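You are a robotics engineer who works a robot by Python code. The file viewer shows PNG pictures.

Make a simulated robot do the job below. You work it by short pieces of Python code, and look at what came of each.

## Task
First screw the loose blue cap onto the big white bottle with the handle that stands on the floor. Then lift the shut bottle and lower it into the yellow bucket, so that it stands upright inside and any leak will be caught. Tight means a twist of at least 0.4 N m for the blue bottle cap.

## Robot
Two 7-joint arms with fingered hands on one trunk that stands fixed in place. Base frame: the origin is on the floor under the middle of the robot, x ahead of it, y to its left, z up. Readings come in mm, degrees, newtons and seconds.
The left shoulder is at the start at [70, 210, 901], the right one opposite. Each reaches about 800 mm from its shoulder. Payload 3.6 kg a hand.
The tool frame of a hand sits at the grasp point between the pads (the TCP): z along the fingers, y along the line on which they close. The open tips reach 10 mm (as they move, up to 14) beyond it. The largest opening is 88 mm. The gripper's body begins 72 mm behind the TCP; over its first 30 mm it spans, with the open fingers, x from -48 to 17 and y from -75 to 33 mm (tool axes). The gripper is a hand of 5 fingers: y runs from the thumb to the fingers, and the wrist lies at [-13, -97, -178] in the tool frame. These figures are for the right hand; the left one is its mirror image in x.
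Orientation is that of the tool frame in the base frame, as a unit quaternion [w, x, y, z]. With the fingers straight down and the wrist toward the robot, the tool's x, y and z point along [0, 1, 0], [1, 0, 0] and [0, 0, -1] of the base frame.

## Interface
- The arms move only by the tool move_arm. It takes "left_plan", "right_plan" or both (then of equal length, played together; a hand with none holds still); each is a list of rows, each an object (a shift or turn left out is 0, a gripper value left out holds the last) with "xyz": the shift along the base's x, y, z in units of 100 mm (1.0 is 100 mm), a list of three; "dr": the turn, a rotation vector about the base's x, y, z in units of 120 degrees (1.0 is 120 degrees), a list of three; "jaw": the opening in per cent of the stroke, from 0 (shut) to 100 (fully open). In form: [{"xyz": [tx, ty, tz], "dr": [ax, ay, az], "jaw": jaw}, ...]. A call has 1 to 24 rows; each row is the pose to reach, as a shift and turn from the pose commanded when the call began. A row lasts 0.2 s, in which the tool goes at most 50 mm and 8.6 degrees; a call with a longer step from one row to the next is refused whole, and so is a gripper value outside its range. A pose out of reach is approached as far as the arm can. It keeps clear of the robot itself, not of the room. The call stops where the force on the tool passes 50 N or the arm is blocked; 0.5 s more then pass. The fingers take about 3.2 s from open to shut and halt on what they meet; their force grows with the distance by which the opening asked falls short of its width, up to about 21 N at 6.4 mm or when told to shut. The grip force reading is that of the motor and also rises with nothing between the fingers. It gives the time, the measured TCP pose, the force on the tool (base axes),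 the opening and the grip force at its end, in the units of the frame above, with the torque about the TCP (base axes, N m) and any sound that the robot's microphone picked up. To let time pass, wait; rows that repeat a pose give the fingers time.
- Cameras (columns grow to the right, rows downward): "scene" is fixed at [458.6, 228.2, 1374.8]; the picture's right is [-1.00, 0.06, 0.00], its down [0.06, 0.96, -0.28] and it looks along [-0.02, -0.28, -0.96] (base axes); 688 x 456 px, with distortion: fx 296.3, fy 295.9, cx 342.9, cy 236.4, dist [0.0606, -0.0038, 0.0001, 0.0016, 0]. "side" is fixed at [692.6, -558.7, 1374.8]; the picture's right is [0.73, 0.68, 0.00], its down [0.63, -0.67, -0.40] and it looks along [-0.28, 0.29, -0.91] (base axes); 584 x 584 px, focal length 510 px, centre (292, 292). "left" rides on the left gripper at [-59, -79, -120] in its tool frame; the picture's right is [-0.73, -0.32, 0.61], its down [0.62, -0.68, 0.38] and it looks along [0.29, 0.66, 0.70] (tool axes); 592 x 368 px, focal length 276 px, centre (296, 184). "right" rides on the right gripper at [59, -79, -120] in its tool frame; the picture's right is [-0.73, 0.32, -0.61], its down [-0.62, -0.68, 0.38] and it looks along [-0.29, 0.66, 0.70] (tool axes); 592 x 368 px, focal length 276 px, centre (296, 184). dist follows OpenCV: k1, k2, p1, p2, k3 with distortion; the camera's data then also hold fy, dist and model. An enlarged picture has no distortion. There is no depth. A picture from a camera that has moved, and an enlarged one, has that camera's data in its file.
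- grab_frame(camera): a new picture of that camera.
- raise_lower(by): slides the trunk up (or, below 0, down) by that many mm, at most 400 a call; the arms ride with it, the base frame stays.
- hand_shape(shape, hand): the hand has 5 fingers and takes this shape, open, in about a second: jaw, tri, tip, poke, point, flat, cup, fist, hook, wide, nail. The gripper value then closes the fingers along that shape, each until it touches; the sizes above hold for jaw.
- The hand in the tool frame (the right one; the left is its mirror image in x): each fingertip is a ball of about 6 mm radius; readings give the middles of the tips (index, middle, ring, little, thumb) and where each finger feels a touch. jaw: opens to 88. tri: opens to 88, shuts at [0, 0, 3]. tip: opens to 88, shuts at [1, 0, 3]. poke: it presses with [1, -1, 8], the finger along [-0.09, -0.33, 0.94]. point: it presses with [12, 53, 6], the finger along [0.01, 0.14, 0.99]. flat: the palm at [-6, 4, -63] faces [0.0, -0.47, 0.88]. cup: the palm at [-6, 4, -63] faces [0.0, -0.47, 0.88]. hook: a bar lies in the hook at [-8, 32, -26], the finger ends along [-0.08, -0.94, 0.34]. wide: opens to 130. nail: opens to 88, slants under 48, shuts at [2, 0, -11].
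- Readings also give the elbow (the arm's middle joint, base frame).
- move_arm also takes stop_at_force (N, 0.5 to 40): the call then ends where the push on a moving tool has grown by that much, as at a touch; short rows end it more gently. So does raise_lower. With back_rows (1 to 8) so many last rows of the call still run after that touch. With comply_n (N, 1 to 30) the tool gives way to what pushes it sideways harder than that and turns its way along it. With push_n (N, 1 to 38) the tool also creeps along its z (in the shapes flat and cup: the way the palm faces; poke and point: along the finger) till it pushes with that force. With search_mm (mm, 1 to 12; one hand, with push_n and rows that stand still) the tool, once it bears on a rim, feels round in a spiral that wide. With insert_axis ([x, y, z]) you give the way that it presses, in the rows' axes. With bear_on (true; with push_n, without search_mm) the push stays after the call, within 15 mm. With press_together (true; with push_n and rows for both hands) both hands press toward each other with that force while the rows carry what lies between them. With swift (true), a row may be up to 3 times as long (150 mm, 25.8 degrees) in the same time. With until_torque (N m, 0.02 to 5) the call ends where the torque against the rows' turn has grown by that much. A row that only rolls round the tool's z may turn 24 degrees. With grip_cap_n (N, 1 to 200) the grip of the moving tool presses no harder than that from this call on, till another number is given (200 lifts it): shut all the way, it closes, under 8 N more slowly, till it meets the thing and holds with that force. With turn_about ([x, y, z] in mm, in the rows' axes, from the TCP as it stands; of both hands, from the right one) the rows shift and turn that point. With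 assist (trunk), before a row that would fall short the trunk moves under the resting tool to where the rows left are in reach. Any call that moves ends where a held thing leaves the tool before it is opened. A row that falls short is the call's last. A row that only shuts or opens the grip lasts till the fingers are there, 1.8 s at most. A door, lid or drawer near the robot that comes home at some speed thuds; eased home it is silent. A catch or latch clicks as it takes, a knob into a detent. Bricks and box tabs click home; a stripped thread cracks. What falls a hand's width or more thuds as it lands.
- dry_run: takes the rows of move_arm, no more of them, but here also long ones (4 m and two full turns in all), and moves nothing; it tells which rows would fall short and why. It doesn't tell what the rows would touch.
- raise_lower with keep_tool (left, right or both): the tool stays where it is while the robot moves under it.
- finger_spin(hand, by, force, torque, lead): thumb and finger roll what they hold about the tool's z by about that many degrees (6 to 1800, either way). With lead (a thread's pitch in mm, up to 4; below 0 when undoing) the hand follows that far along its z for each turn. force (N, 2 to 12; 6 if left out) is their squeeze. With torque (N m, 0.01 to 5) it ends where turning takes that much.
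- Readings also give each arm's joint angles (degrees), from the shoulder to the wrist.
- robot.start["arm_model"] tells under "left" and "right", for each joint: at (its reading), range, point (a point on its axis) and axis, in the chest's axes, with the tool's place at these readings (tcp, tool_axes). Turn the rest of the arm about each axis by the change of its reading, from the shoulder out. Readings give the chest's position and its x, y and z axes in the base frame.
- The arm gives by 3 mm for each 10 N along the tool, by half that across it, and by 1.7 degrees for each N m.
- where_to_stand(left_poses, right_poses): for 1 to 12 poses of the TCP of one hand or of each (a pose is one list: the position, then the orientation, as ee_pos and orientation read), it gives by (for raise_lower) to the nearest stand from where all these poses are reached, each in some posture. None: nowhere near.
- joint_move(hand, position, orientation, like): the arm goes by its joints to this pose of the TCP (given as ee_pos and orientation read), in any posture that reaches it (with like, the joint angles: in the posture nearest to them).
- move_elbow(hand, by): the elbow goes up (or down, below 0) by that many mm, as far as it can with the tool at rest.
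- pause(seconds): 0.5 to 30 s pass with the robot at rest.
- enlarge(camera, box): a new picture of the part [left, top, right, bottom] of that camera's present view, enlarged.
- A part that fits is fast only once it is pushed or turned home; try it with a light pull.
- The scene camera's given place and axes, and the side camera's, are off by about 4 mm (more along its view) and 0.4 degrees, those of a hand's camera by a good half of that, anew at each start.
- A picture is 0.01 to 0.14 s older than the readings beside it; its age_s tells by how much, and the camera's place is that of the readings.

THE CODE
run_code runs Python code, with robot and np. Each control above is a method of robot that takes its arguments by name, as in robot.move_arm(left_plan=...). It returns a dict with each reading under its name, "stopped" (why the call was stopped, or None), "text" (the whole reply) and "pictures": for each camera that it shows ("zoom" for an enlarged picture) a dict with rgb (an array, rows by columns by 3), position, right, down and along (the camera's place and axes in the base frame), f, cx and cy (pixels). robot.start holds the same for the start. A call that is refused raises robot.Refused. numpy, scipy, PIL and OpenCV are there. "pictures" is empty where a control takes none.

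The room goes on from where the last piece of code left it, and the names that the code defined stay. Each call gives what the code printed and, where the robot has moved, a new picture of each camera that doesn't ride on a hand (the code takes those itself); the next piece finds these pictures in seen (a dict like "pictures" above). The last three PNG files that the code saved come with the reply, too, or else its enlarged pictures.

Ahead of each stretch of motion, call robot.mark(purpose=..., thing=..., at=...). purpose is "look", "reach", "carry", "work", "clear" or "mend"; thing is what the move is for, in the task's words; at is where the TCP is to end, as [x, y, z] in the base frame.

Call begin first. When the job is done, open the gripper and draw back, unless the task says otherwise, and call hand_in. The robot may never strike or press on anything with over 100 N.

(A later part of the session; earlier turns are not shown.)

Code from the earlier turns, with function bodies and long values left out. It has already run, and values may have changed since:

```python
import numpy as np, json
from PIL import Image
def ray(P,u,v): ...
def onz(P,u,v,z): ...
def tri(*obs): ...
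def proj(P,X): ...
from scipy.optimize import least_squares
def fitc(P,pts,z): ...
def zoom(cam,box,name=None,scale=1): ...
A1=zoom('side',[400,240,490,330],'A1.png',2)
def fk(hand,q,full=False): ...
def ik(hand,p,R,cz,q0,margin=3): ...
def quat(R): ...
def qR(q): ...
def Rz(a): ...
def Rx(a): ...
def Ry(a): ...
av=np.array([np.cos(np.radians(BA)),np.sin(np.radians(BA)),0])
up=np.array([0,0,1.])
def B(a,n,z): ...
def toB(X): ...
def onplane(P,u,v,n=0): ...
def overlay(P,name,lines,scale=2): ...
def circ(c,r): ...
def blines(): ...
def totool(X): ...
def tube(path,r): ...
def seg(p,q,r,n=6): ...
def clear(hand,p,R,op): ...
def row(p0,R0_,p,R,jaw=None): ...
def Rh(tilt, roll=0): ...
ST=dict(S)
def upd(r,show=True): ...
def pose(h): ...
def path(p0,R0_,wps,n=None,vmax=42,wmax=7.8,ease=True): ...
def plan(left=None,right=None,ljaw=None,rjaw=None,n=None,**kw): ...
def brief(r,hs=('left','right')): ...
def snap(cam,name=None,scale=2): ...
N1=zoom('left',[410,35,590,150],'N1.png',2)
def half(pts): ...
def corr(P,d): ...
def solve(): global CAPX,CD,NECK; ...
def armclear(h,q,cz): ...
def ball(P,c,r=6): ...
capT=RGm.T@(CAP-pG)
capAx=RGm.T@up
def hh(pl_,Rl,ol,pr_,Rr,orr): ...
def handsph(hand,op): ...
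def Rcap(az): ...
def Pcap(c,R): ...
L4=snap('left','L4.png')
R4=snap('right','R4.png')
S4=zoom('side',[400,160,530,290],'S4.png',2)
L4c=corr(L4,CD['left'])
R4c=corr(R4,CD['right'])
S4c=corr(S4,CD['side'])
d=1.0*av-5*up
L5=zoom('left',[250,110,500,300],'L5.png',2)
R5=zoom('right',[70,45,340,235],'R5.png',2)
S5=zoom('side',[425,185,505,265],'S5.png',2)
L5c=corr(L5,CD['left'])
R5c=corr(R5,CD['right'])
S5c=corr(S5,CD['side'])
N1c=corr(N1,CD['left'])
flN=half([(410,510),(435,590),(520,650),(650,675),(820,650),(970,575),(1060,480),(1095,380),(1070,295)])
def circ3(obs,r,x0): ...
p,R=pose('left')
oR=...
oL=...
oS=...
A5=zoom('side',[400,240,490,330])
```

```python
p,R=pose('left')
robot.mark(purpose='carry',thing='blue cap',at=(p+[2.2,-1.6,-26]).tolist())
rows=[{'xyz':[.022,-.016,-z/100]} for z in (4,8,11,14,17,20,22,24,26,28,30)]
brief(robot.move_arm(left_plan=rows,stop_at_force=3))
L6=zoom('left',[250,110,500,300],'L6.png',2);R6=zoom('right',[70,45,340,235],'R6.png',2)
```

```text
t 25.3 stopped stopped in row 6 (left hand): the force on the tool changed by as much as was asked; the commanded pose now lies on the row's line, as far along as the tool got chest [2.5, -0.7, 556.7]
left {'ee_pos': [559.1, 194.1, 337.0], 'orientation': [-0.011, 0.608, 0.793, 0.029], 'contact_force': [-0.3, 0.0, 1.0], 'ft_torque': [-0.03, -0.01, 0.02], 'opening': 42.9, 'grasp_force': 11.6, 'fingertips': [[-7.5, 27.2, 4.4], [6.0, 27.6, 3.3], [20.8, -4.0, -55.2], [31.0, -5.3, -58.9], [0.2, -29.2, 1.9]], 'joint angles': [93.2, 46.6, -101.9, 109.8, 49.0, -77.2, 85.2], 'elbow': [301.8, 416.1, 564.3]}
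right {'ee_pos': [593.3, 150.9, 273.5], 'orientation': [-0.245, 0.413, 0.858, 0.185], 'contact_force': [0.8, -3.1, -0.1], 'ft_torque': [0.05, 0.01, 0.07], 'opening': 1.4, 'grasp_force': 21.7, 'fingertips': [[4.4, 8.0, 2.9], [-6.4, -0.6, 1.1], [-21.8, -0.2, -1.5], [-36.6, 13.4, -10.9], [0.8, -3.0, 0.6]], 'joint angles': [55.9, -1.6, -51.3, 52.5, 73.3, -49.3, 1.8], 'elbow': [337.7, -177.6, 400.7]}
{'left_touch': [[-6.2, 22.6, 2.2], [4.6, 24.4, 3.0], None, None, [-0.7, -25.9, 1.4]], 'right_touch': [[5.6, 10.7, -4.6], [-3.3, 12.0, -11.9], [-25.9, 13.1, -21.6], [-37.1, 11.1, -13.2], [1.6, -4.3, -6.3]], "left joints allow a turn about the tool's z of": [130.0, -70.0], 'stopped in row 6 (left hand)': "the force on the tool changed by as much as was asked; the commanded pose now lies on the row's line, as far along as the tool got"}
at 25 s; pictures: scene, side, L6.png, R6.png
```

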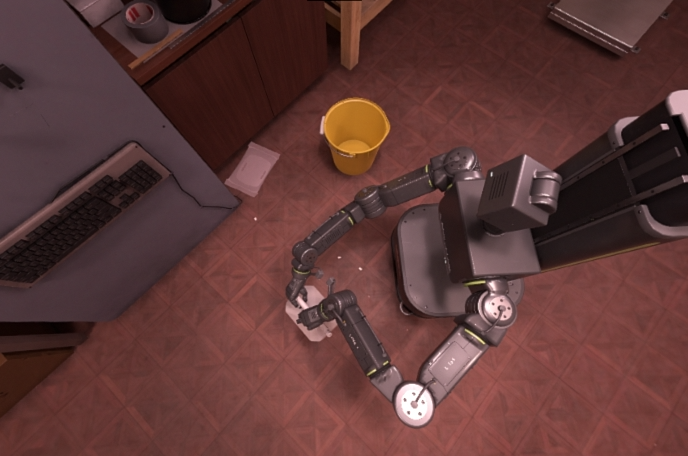

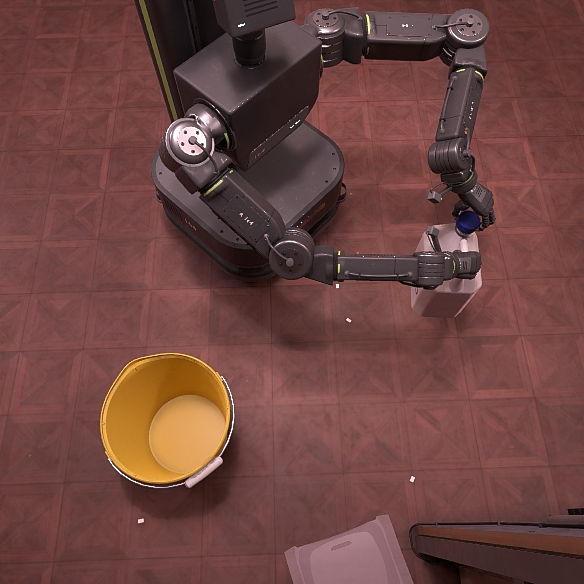

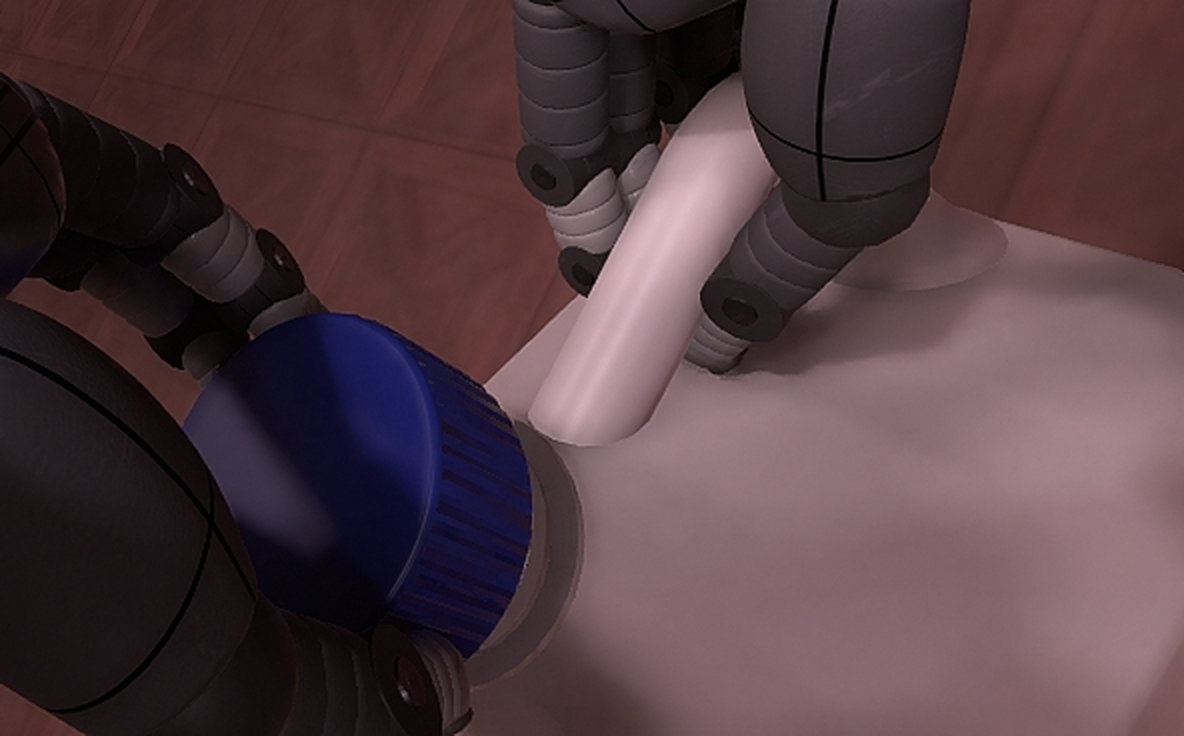

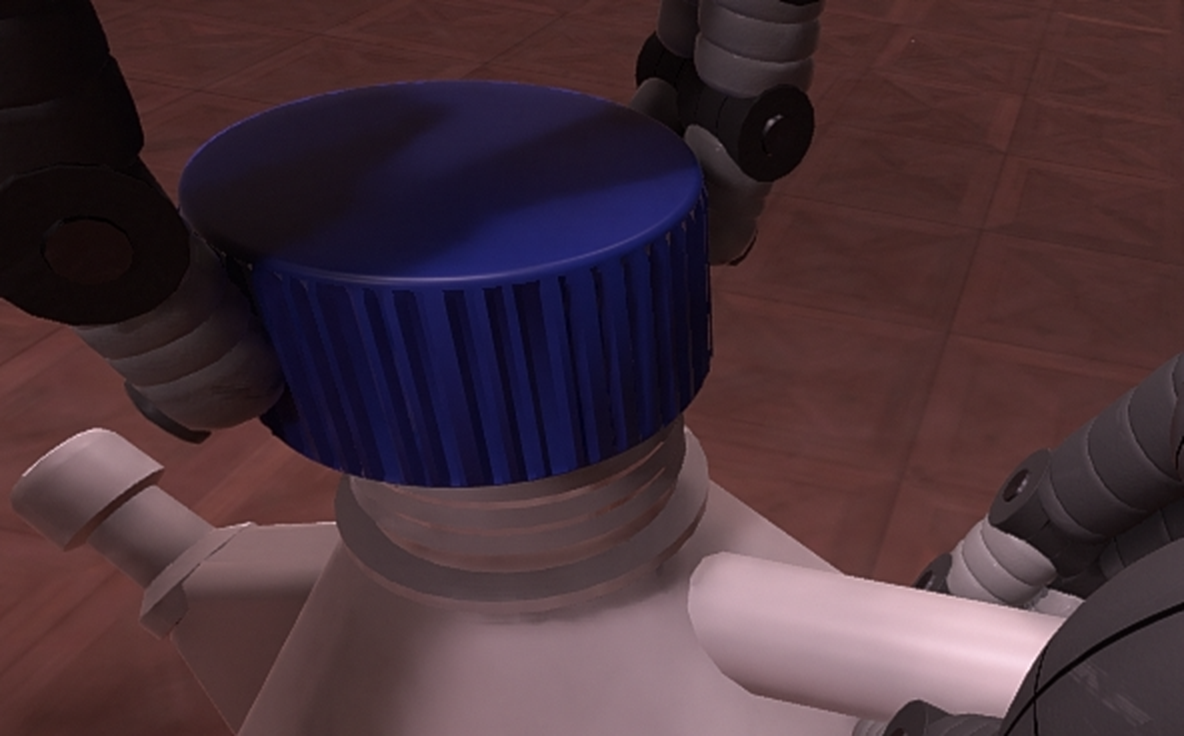

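```python
L6c=corr(L6,CD['left']);R6c=corr(R6,CD['right'])
p,R=pose('left');print('cap by kinematics',p+R@capT,np.degrees(R@capAx)[:2])
fR=half([(335,512),(357,560),(420,594),(500,603),(600,585),(675,543),(708,480),(698,440)])
fL=half([(545,437),(570,475),(583,540),(570,605),(535,655),(490,683)])
tR=half([(179,197),(220,250),(320,280),(440,286),(560,268),(660,227),(702,178),(665,125),(560,90),(455,80),(330,92),(220,135)])
bR=half([(272,433),(320,465),(390,483),(470,487),(570,472),(655,432),(710,373)])
tL=half([(330,313),(390,338),(429,400),(439,480),(422,560),(387,607),(250,340),(195,400)])
bL=half([(502,402),(524,450),(531,520),(517,585),(482,642)])
for dz in (-1,0,1,2):
    print(dz,'R flange',fitc(R6c,fR,300+dz),'capb',fitc(R6c,bR,320.5+dz),'capt',fitc(R6c,tR,342+dz))
    print(dz,'L flange',fitc(L6c,fL,300+dz),'capb',fitc(L6c,bL,320.5+dz),'capt',fitc(L6c,tL,342+dz))
S6=zoom('side',[425,185,505,265],'S6.png',2)
A6=zoom('side',[400,240,490,330])
Image.fromarray(np.dstack([A1['rgb'][...,1],A6['rgb'][...,1],A6['rgb'][...,1]])).resize((1168,1168)).save('diff.png')
```

```text
cap by kinematics [558.21623139 195.22994101 320.70398429] [ 0.1891896  -0.05900145]
-1 R flange (array([558.2, 198. ,  23.8]), np.float64(0.14)) capb (array([556.6, 197.9,  26.2]), np.float64(0.36)) capt (array([557.4, 202.4,  26.9]), np.float64(0.71))
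-1 L flange (array([557.5, 192.6,  23.1]), np.float64(0.13)) capb (array([557.1, 193.5,  26.5]), np.float64(0.14)) capt (array([556.5, 194.2,  26. ]), np.float64(0.6))
0 R flange (array([557.9, 196.7,  23.6]), np.float64(0.14)) capb (array([556.2, 196.3,  25.8]), np.float64(0.35)) capt (array([556.9, 200.1,  26.4]), np.float64(0.7))
0 L flange (array([557. , 192. ,  22.9]), np.float64(0.13)) capb (array([556.6, 192.9,  26.3]), np.float64(0.14)) capt (array([556. , 193.4,  25.7]), np.float64(0.59))
1 R flange (array([557.6, 195.5,  23.3]), np.float64(0.14)) capb (array([555.9, 194.7,  25.5]), np.float64(0.35)) capt (array([556.4, 197.7,  25.9]), np.float64(0.69))
1 L flange (array([556.6, 191.5,  22.8]), np.float64(0.13)) capb (array([556.1, 192.2,  26.1]), np.float64(0.14)) capt (array([555.4, 192.7,  25.5]), np.float64(0.59))
2 R flange (array([557.4, 194.2,  23.1]), np.float64(0.14)) capb (array([555.5, 193.1,  25.1]), np.float64(0.34)) capt (array([555.9, 195.4,  25.4]), np.float64(0.67))
2 L flange (array([556.2, 190.9,  22.6]), np.float64(0.13)) capb (array([555.6, 191.6,  25.9]), np.float64(0.14)) capt (array([554.8, 191.9,  25.2]), np.float64(0.58))
at 25 s; pictures: S6.png, diff.png
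```

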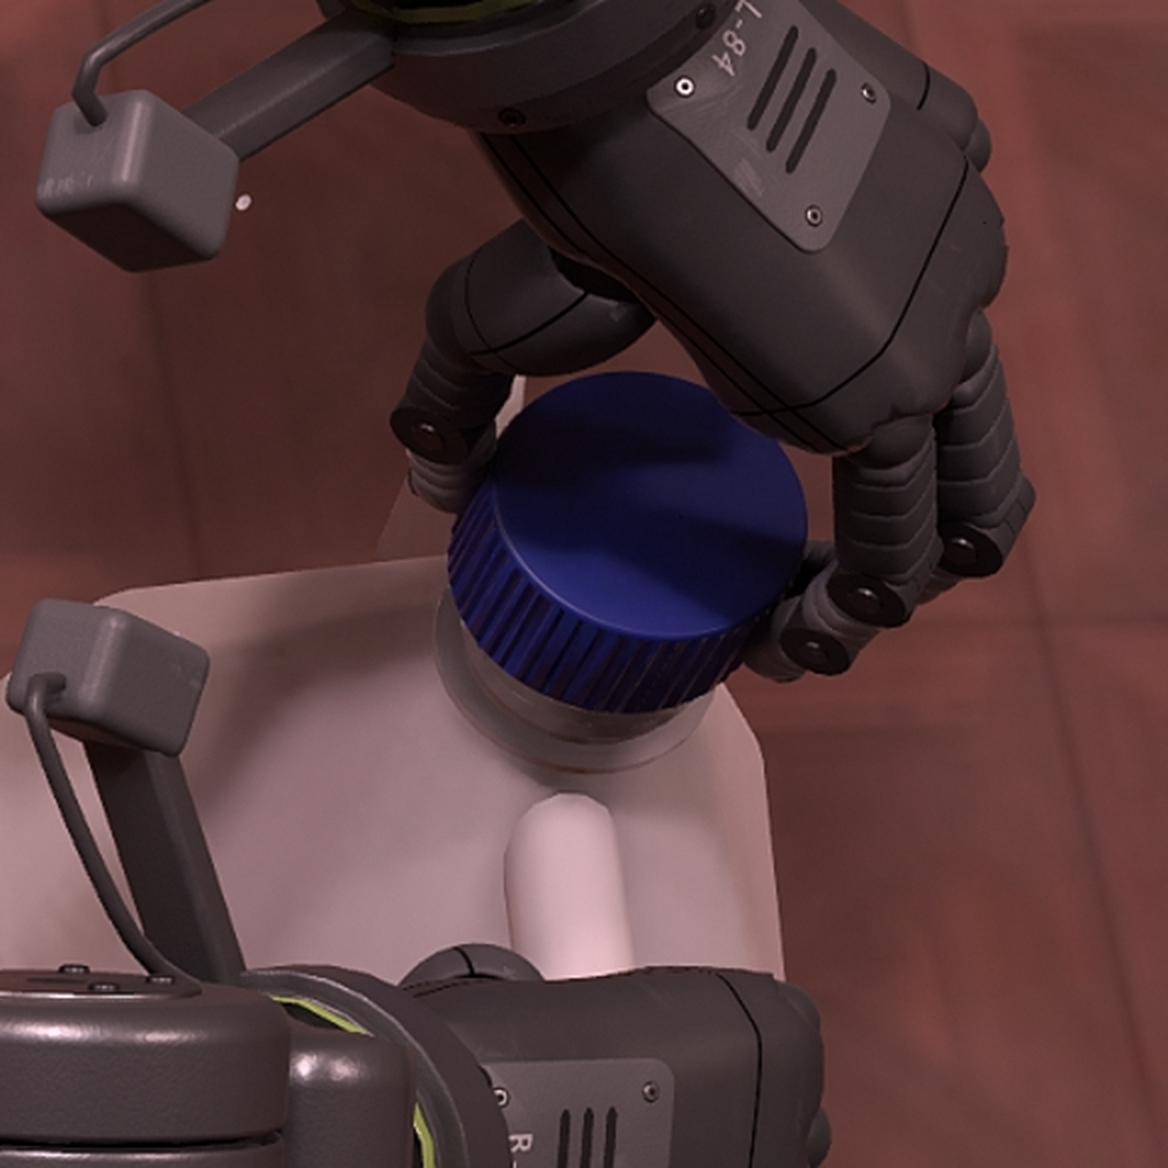

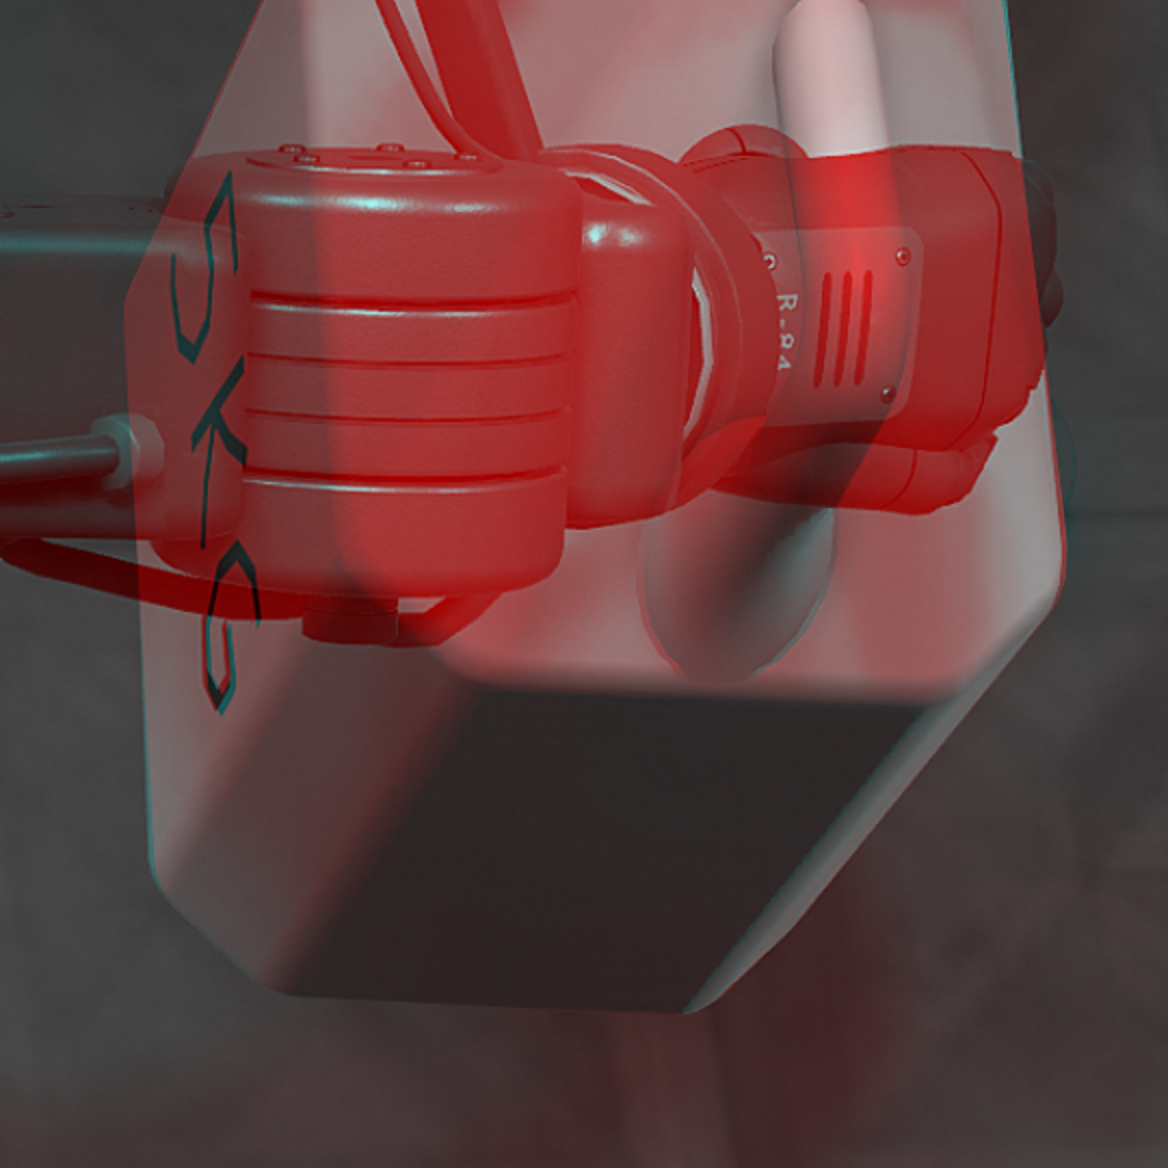

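```python
S6c=corr(S6,CD['side'])
fS=half([(435,635),(458,705),(522,756),(588,768),(652,752),(700,710)])
tS=half([(492,490),(523,412),(628,372),(738,412),(807,522),(778,602),(668,641),(548,595)])
bS=half([(447,562),(470,634),(530,692),(620,713),(700,696)])
for dz in (19,20,21,22):
    print(dz,[ (n,(fitc(P,b,301+dz)[0]-fitc(P,f,301)[0]).round(1).tolist(),(fitc(P,t,301+dz+22)[0]-fitc(P,f,301)[0]).round(1).tolist()) for n,P,f,b,t in (('R',R6c,fR,bR,tR),('L',L6c,fL,bL,tL),('S',S6c,fS,bS,tS))])
```

```text
19 [('R', [-1.2, 1.6, 2.7], [-0.7, 4.6, 3.1]), ('L', [0.3, 1.7, 3.6], [-0.6, 1.9, 2.9]), ('S', [-1.6, 1.0, 2.6], [-1.4, 2.1, 2.6])]
20 [('R', [-1.5, 0.0, 2.3], [-1.2, 2.2, 2.6]), ('L', [-0.2, 1.1, 3.4], [-1.2, 1.2, 2.7]), ('S', [-1.5, 0.2, 2.6], [-1.3, 1.3, 2.6])]
21 [('R', [-1.9, -1.6, 2.0], [-1.7, -0.1, 2.1]), ('L', [-0.7, 0.4, 3.2], [-1.8, 0.4, 2.4]), ('S', [-1.3, -0.5, 2.6], [-1.2, 0.6, 2.6])]
22 [('R', [-2.3, -3.2, 1.7], [-2.3, -2.4, 1.6]), ('L', [-1.2, -0.2, 3.0], [-2.4, -0.4, 2.2]), ('S', [-1.2, -1.2, 2.6], [-1.0, -0.1, 2.5])]
at 25 s; pictures: none, as the robot has not moved
```

```python
p,R=pose('left')
robot.mark(purpose='carry',thing='blue cap',at=(p+[1.5,-.3,-14]).tolist())
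rows=[{'xyz':[.008,-.002,0]}]+[{'xyz':[.015,-.003,0]}]*4
brief(robot.move_arm(left_plan=rows,push_n=4,insert_axis=[0,0,-1]))
L7=zoom('left',[250,110,500,300],'L7.png',2);R7=zoom('right',[70,45,340,235],'R7.png',2)
```

```text
t 26.9 stopped None chest [2.3, -0.7, 556.7]
left {'ee_pos': [561.2, 193.3, 335.4], 'orientation': [-0.009, 0.609, 0.793, 0.028], 'contact_force': [-0.9, 0.3, 4.1], 'ft_torque': [0.05, -0.11, 0.02], 'opening': 42.9, 'grasp_force': 11.4, 'fingertips': [[-7.5, 27.2, 4.4], [6.0, 27.6, 3.3], [20.8, -4.0, -55.2], [31.0, -5.3, -58.9], [-0.9, -29.6, 1.9]], 'joint angles': [92.9, 46.3, -101.8, 109.4, 48.8, -77.0, 85.2], 'elbow': [303.3, 416.2, 562.3]}
right {'ee_pos': [596.0, 151.2, 272.3], 'orientation': [-0.244, 0.414, 0.857, 0.183], 'contact_force': [-0.2, -2.3, 0.5], 'ft_torque': [0.0, 0.03, 0.13], 'opening': 1.1, 'grasp_force': 20.9, 'fingertips': [[4.3, 8.3, 2.3], [-7.6, -1.9, 2.0], [-21.7, -1.3, -1.3], [-34.5, 13.5, -11.5], [0.8, -3.0, 0.6]], 'joint angles': [55.9, -1.7, -51.3, 52.3, 73.3, -49.4, 1.8], 'elbow': [332.0, -179.3, 399.8]}
{'left_mean force': [-0.62, -0.04, 3.82], 'left_touch': [[-6.2, 23.0, 2.6], [5.0, 23.1, 3.4], None, None, [-1.1, -26.2, 3.0]], 'right_mean force': [-0.07, -1.91, 0.03], 'right_touch': [[4.7, 10.2, -4.9], [-4.2, 11.8, -14.0], [-25.6, 12.0, -22.5], [-35.4, 11.6, -13.2], [2.5, -4.2, -5.9]], "left joints allow a turn about the tool's z of": [130.0, -70.0]}
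at 27 s; pictures: scene, side, L7.png, R7.png
```

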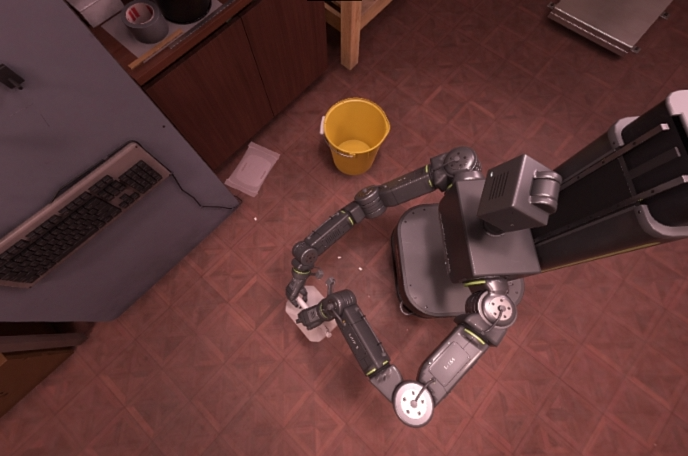

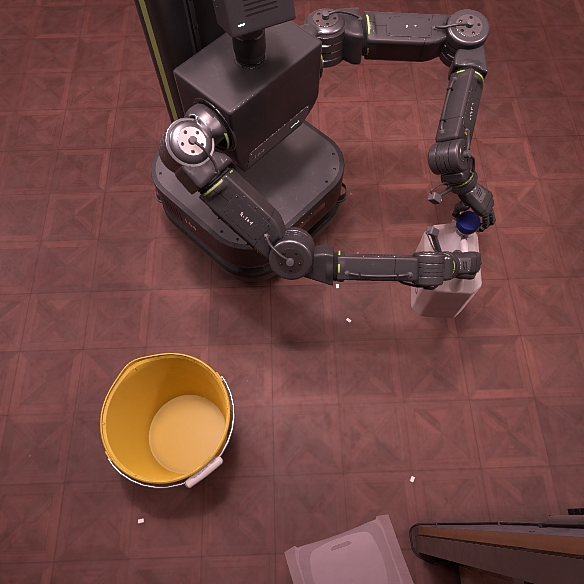

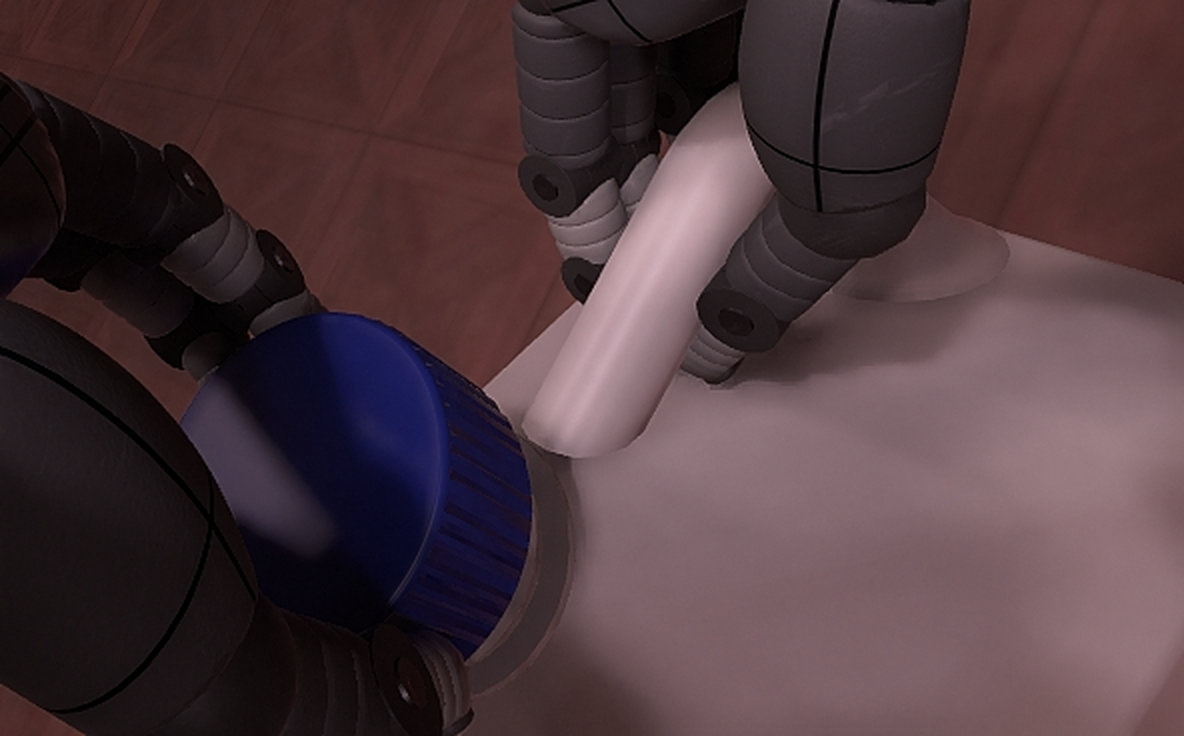

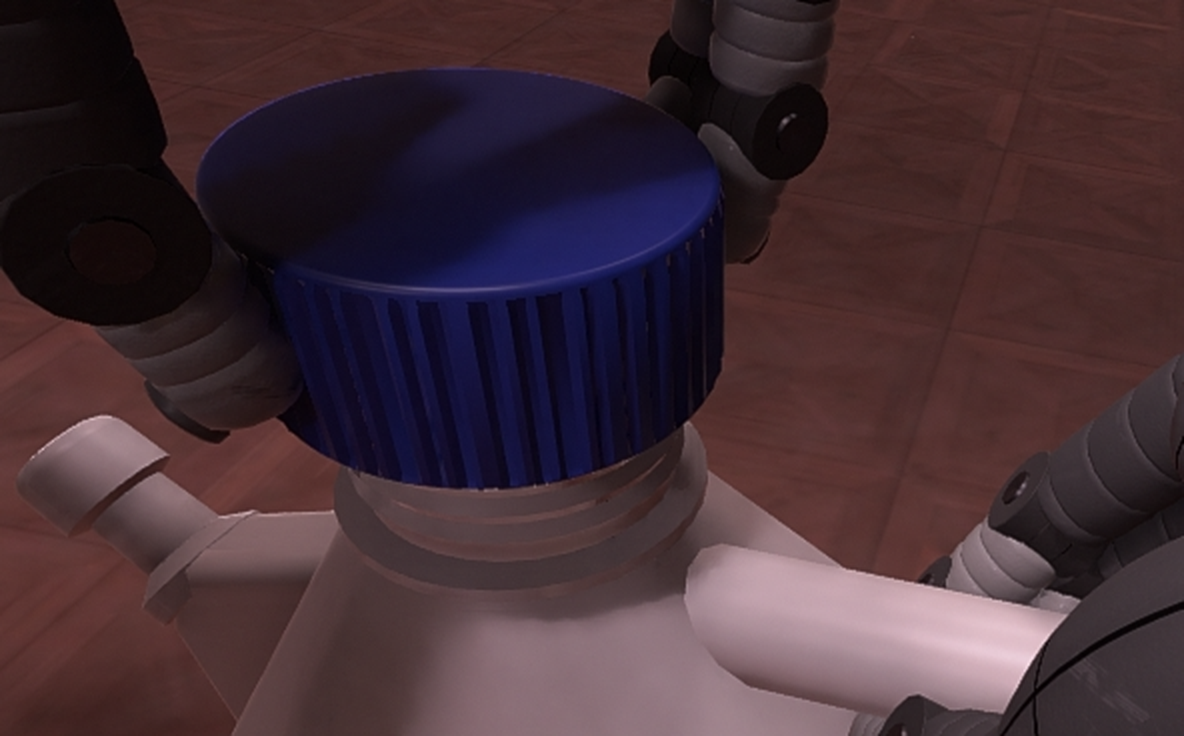

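```python
L7c=corr(L7,CD['left']);R7c=corr(R7,CD['right'])
fR7=half([(334,500),(356,548),(420,581),(500,590),(600,574),(675,531),(707,470),(697,432)])
fL7=half([(535,445),(560,482),(573,548),(560,612),(525,665),(482,692)])
tR7=half([(196,190),(235,248),(330,287),(460,297),(580,281),(680,236),(720,182),(680,120),(570,80),(465,68),(345,80),(238,125)])
bR7=half([(280,422),(330,460),(400,483),(480,488),(580,473),(665,433),(720,372)])
tL7=half([(330,312),(395,338),(436,400),(446,480),(428,560),(390,612),(250,338),(193,400)])
bL7=half([(502,402),(524,450),(532,520),(517,585),(482,642)])
print('before',circ3([(R6c,tR,21.6,25.4),(R6c,bR,0,25.5)],0,[557,195,321]),circ3([(L6c,tL,21.6,25.4),(L6c,bL,0,25.5)],0,[557,195,321]),fitc(R6c,fR,301),fitc(L6c,fL,301))
print('now',circ3([(R7c,tR7,21.6,25.4),(R7c,bR7,0,25.5)],0,[557,195,321]),circ3([(L7c,tL7,21.6,25.4),(L7c,bL7,0,25.5)],0,[557,195,321]),fitc(R7c,fR7,301),fitc(L7c,fL7,301))
S7=zoom('side',[425,185,505,265],'S7.png',2)
T7=zoom('scene',[280,290,350,340],'T7.png',1.7)
```

```text
before (array([555.4, 192.5, 323.5]), array([-0.6,  0.7]), np.float64(0.96)) (array([555.9, 191.6, 321.4]), array([-1.4,  1.8]), np.float64(0.72)) (array([557.6, 195.5,  23.3]), np.float64(0.14)) (array([556.6, 191.5,  22.8]), np.float64(0.13))
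now (array([556.8, 192.7, 324.5]), array([-0.8, -2.2]), np.float64(0.77)) (array([557.2, 191.9, 321. ]), array([-2.3, -0.1]), np.float64(0.6)) (array([558.2, 198.3,  23.7]), np.float64(0.19)) (array([556.8, 193.5,  23. ]), np.float64(0.11))
at 27 s; pictures: S7.png, T7.png
```

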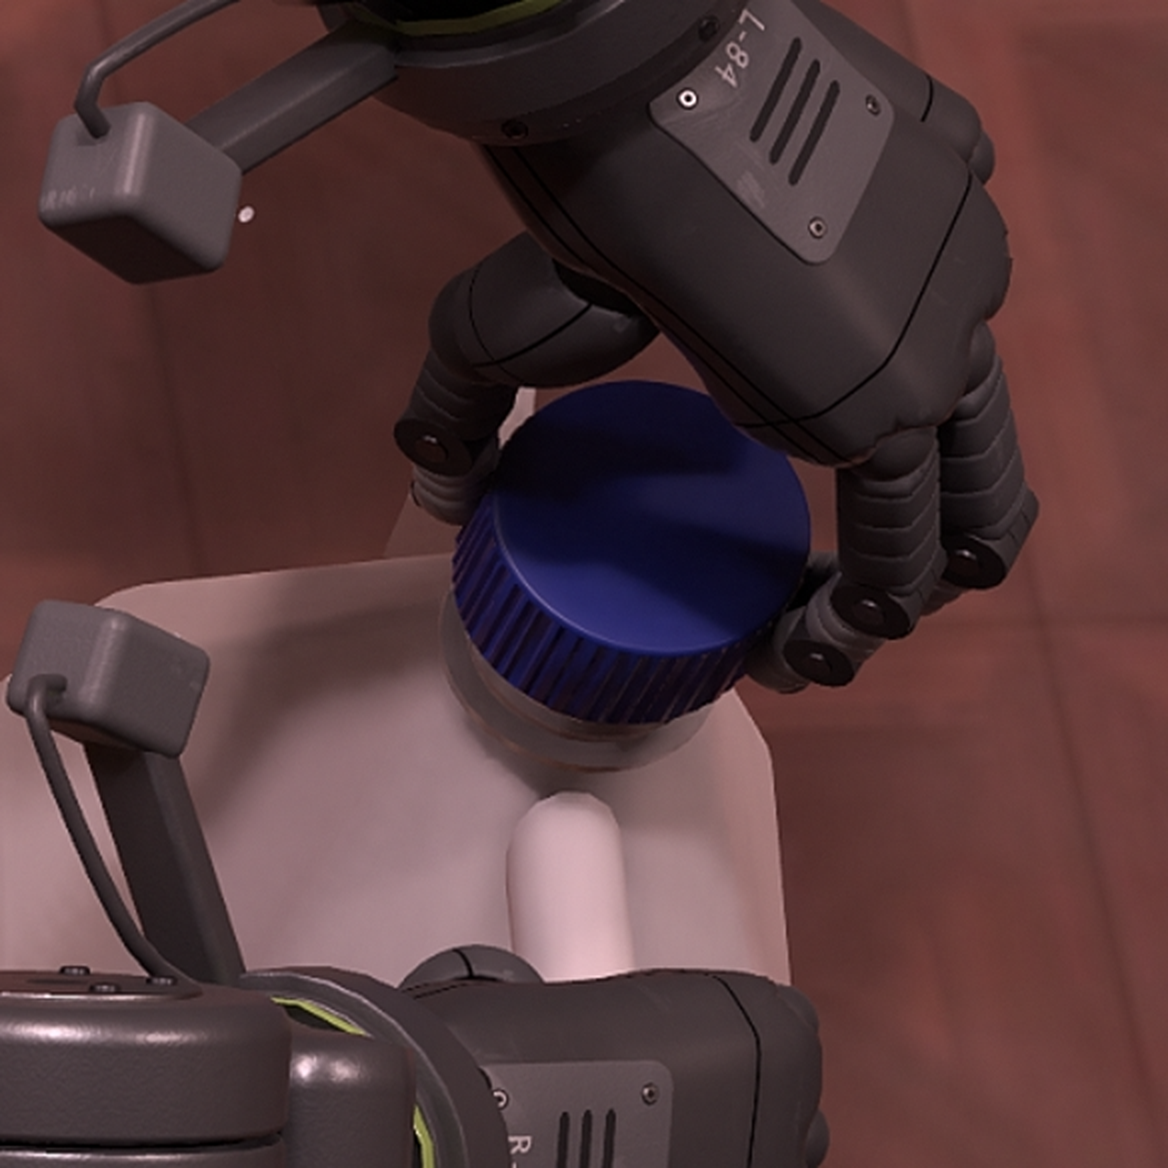

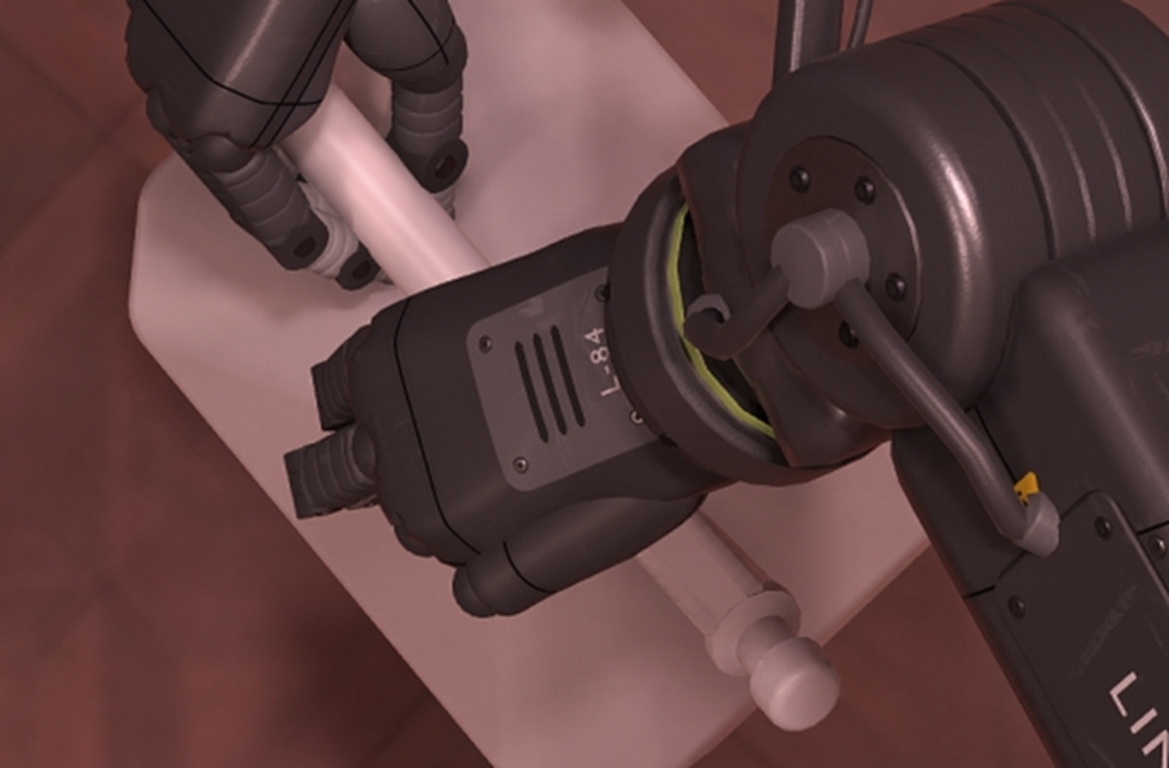

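```python
p,R=pose('left')
robot.mark(purpose='work',thing='blue cap',at=(p+[.7,1.8,-13]).tolist())
brief(robot.move_arm(left_plan=[{'xyz':[.003,.008,.018],'dr':[-.8/120,0,0]},{'xyz':[.007,.018,.018],'dr':[-1.5/120,.4/120,0]}],grip_cap_n=200),['left'])
brief(robot.move_arm(left_plan=[{}]*3,push_n=5,search_mm=3,insert_axis=[0,0,-1]))
L8=zoom('left',[250,110,500,300],'L8.png',2);R8=zoom('right',[70,45,340,235],'R8.png',2)
```

```text
t 27.9 stopped None chest [2.1, 0.8, 558.2]
left {'ee_pos': [562.2, 196.4, 336.6], 'orientation': [-0.003, 0.609, 0.793, 0.019], 'contact_force': [0.3, 0.3, -0.1], 'ft_torque': [0.0, -0.01, 0.02], 'opening': 38.8, 'grasp_force': 20.9, 'fingertips': [[-8.0, 26.3, 3.5], [6.4, 26.4, 2.6], [21.7, -3.6, -55.1], [31.0, -5.3, -58.9], [-0.8, -29.1, 2.9]], 'joint angles': [95.5, 46.7, -105.3, 109.2, 50.1, -73.9, 86.3], 'elbow': [301.9, 414.7, 572.7]}
{'left_touch': [[-6.1, 23.1, 3.6], [5.8, 22.5, 3.6], None, None, [-1.3, -26.9, 3.0]], 'right_touch': [[4.4, 9.1, -5.1], [-11.5, 11.5, -15.9], [-25.2, 12.5, -20.6], [-37.6, 9.7, -13.1], [1.0, -3.9, -5.5]], "left joints allow a turn about the tool's z of": [130.0, -70.0]}
t 46.4 stopped None chest [2.3, 0.8, 558.2]
left {'ee_pos': [562.9, 197.6, 323.1], 'orientation': [-0.003, 0.61, 0.792, 0.017], 'contact_force': [1.2, 1.9, 4.2], 'ft_torque': [0.03, 0.03, -0.09], 'opening': 37.6, 'grasp_force': 21.1, 'fingertips': [[-7.3, 27.6, 3.6], [8.5, 26.2, 3.1], [21.8, -3.6, -54.6], [31.0, -5.3, -58.9], [-0.8, -29.1, 2.9]], 'joint angles': [91.5, 47.1, -102.8, 108.6, 47.7, -74.0, 85.7], 'elbow': [300.2, 418.0, 557.4]}
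right {'ee_pos': [596.6, 150.6, 271.0], 'orientation': [-0.245, 0.414, 0.857, 0.186], 'contact_force': [1.4, -1.7, -2.1], 'ft_torque': [0.15, -0.05, 0.06], 'opening': 0.0, 'grasp_force': 21.1, 'fingertips': [[5.9, 7.4, 3.4], [-8.6, -6.8, 0.0], [-22.7, -2.6, -2.0], [-35.3, 8.6, -11.0], [1.7, -3.4, 0.9]], 'joint angles': [55.6, -1.8, -51.1, 52.0, 73.5, -49.0, 1.1], 'elbow': [334.4, -177.9, 401.0]}
{'left_mean force': [0.58, 1.62, 3.34], 'left_touch': [[-7.1, 23.7, 2.5], [6.7, 23.0, 3.0], None, None, [-1.2, -26.0, 3.2]], 'right_mean force': [-0.03, -2.45, -1.18], 'right_touch': [[7.9, 7.1, 0.8], [-4.7, 9.3, -15.1], None, [-35.4, 6.7, -11.6], [1.0, -5.3, -5.6]], "left joints allow a turn about the tool's z of": [130.0, -80.0], 'the left tool went since the first touch': [0.5, 1.3, -0.1]}
at 46 s; pictures: scene, side, L8.png, R8.png
```

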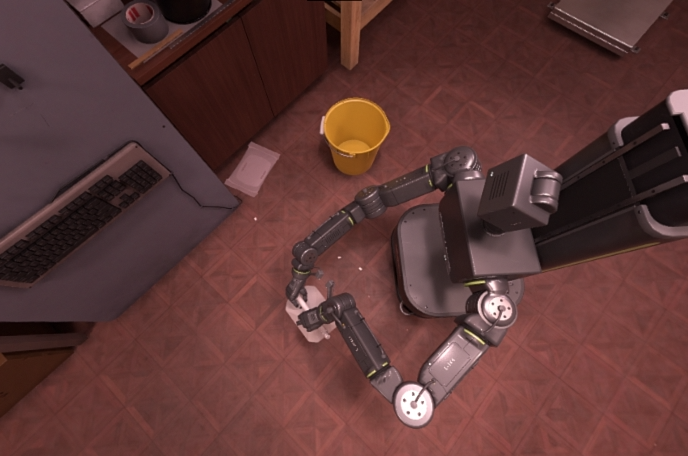

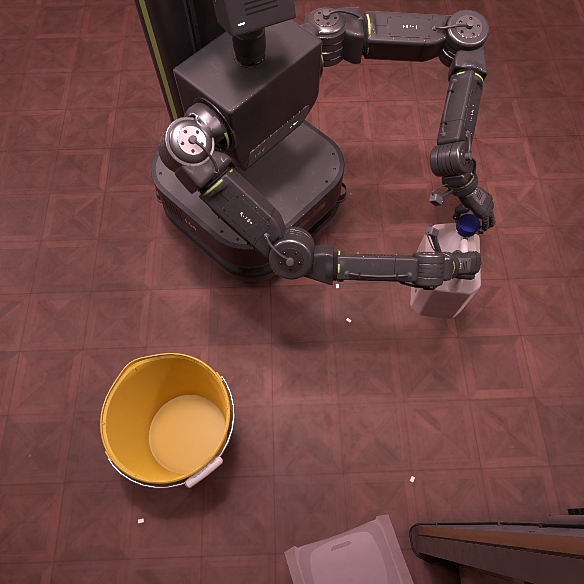

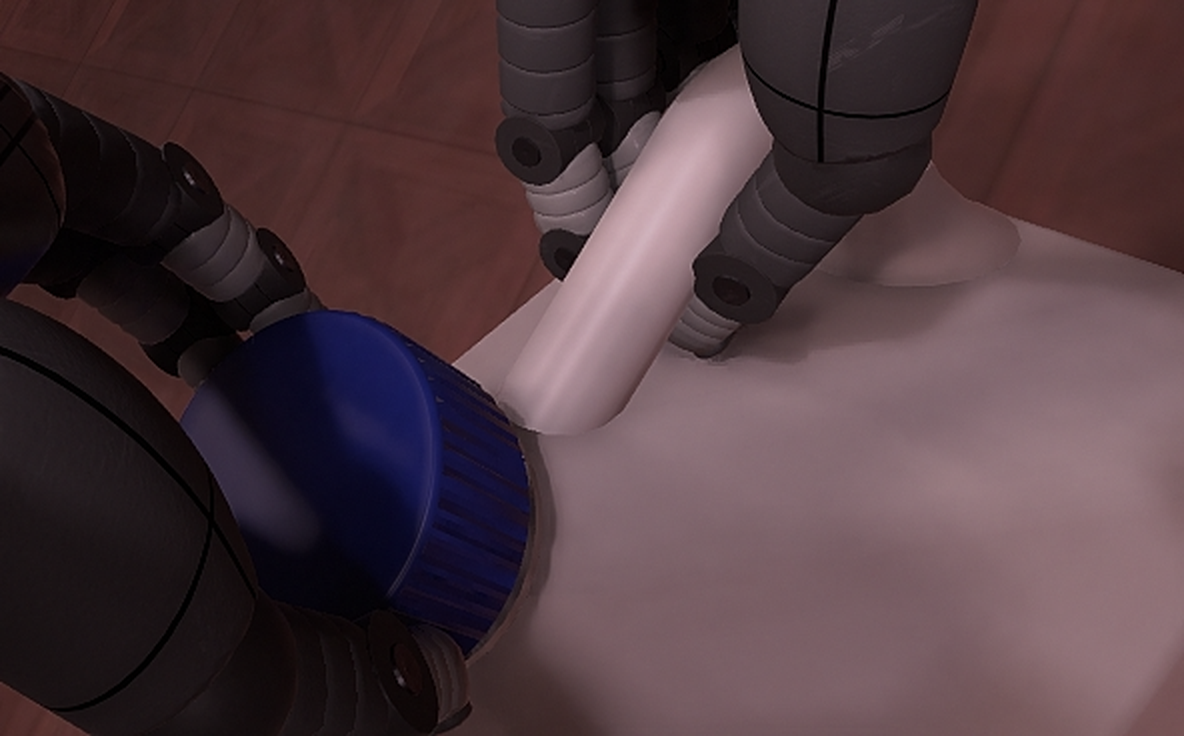

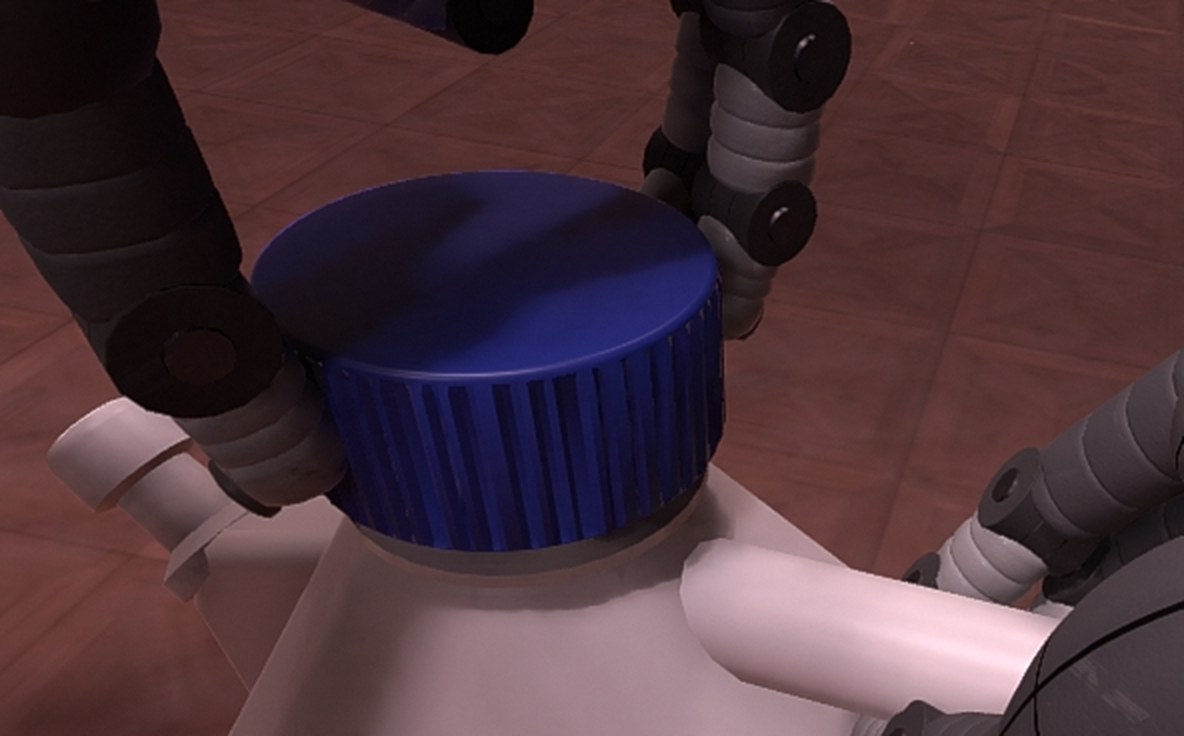

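```python
def azim(R): return np.degrees(np.arctan2(R[1,1],R[0,1]))
def capc():
    p,R=pose('left');return p+R@np.array([-.3,-1,3])
p,R=pose('left');print(azim(R),capc())
robot.mark(purpose='work',thing='blue cap',at=p.tolist())
angs=np.cumsum([5]+[8.4]*11+[7,5])
rows=[{'dr':[0,0,-a/120]} for a in angs]
print([int(hh(p,Rz(-a)@R,60,*pose('right'),10)[0]) for a in angs])
r=brief(robot.move_arm(left_plan=rows,turn_about=(capc()-p).tolist(),push_n=4,insert_axis=[0,0,-1],until_torque=0.55))
print(azim(pose('left')[1]),capc())
L9=snap('left','L9.png');R9=snap('right','R9.png');S9=zoom('side',[400,160,530,290],'S9.png',2)
```

```text
14.775912395770543 [562.05797059 197.14688545 320.07086255]
[37, 33, 30, 28, 26, 26, 27, 26, 27, 28, 30, 30, 31, 32]
t 49.8 stopped None chest [2.3, 0.8, 558.2]
left {'ee_pos': [560.8, 195.2, 321.2], 'orientation': [0.012, 0.999, -0.038, 0.013], 'contact_force': [1.2, 2.4, 5.0], 'ft_torque': [0.05, -0.02, 0.06], 'opening': 38.2, 'grasp_force': 20.8, 'fingertips': [[-5.2, 25.6, 2.1], [6.8, 26.6, 2.7], [21.4, -4.2, -54.8], [31.0, -5.3, -58.9], [-1.1, -30.6, 1.6]], 'joint angles': [81.5, 44.9, -87.1, 72.8, 121.5, -70.4, -74.9], 'elbow': [306.7, 404.0, 527.1]}
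right {'ee_pos': [596.5, 150.1, 270.9], 'orientation': [-0.245, 0.414, 0.857, 0.186], 'contact_force': [-0.2, -5.1, -2.6], 'ft_torque': [0.17, -0.04, 0.04], 'opening': 0.0, 'grasp_force': 20.8, 'fingertips': [[6.3, 7.1, 1.9], [-8.6, -6.8, 0.0], [-22.7, -2.6, -2.0], [-35.3, 8.6, -11.0], [1.7, -3.4, 0.9]], 'joint angles': [55.6, -1.7, -51.1, 52.1, 73.4, -49.0, 1.2], 'elbow': [332.9, -178.9, 401.4]}
{'left_touch': [[-4.9, 22.2, 3.1], [5.8, 23.7, 2.8], None, None, [-0.9, -26.3, 1.9]], 'right_touch': [[8.4, 7.7, 1.3], [-4.7, 9.4, -14.5], None, [-36.7, 6.5, -11.7], [1.9, -4.8, -4.1]], "left joints allow a turn about the tool's z of": [20.0, -190.0]}
-94.37446243683412 [560.65242669 196.14460219 318.17081714]
at 50 s; pictures: scene, side, L9.png, R9.png, S9.png
```

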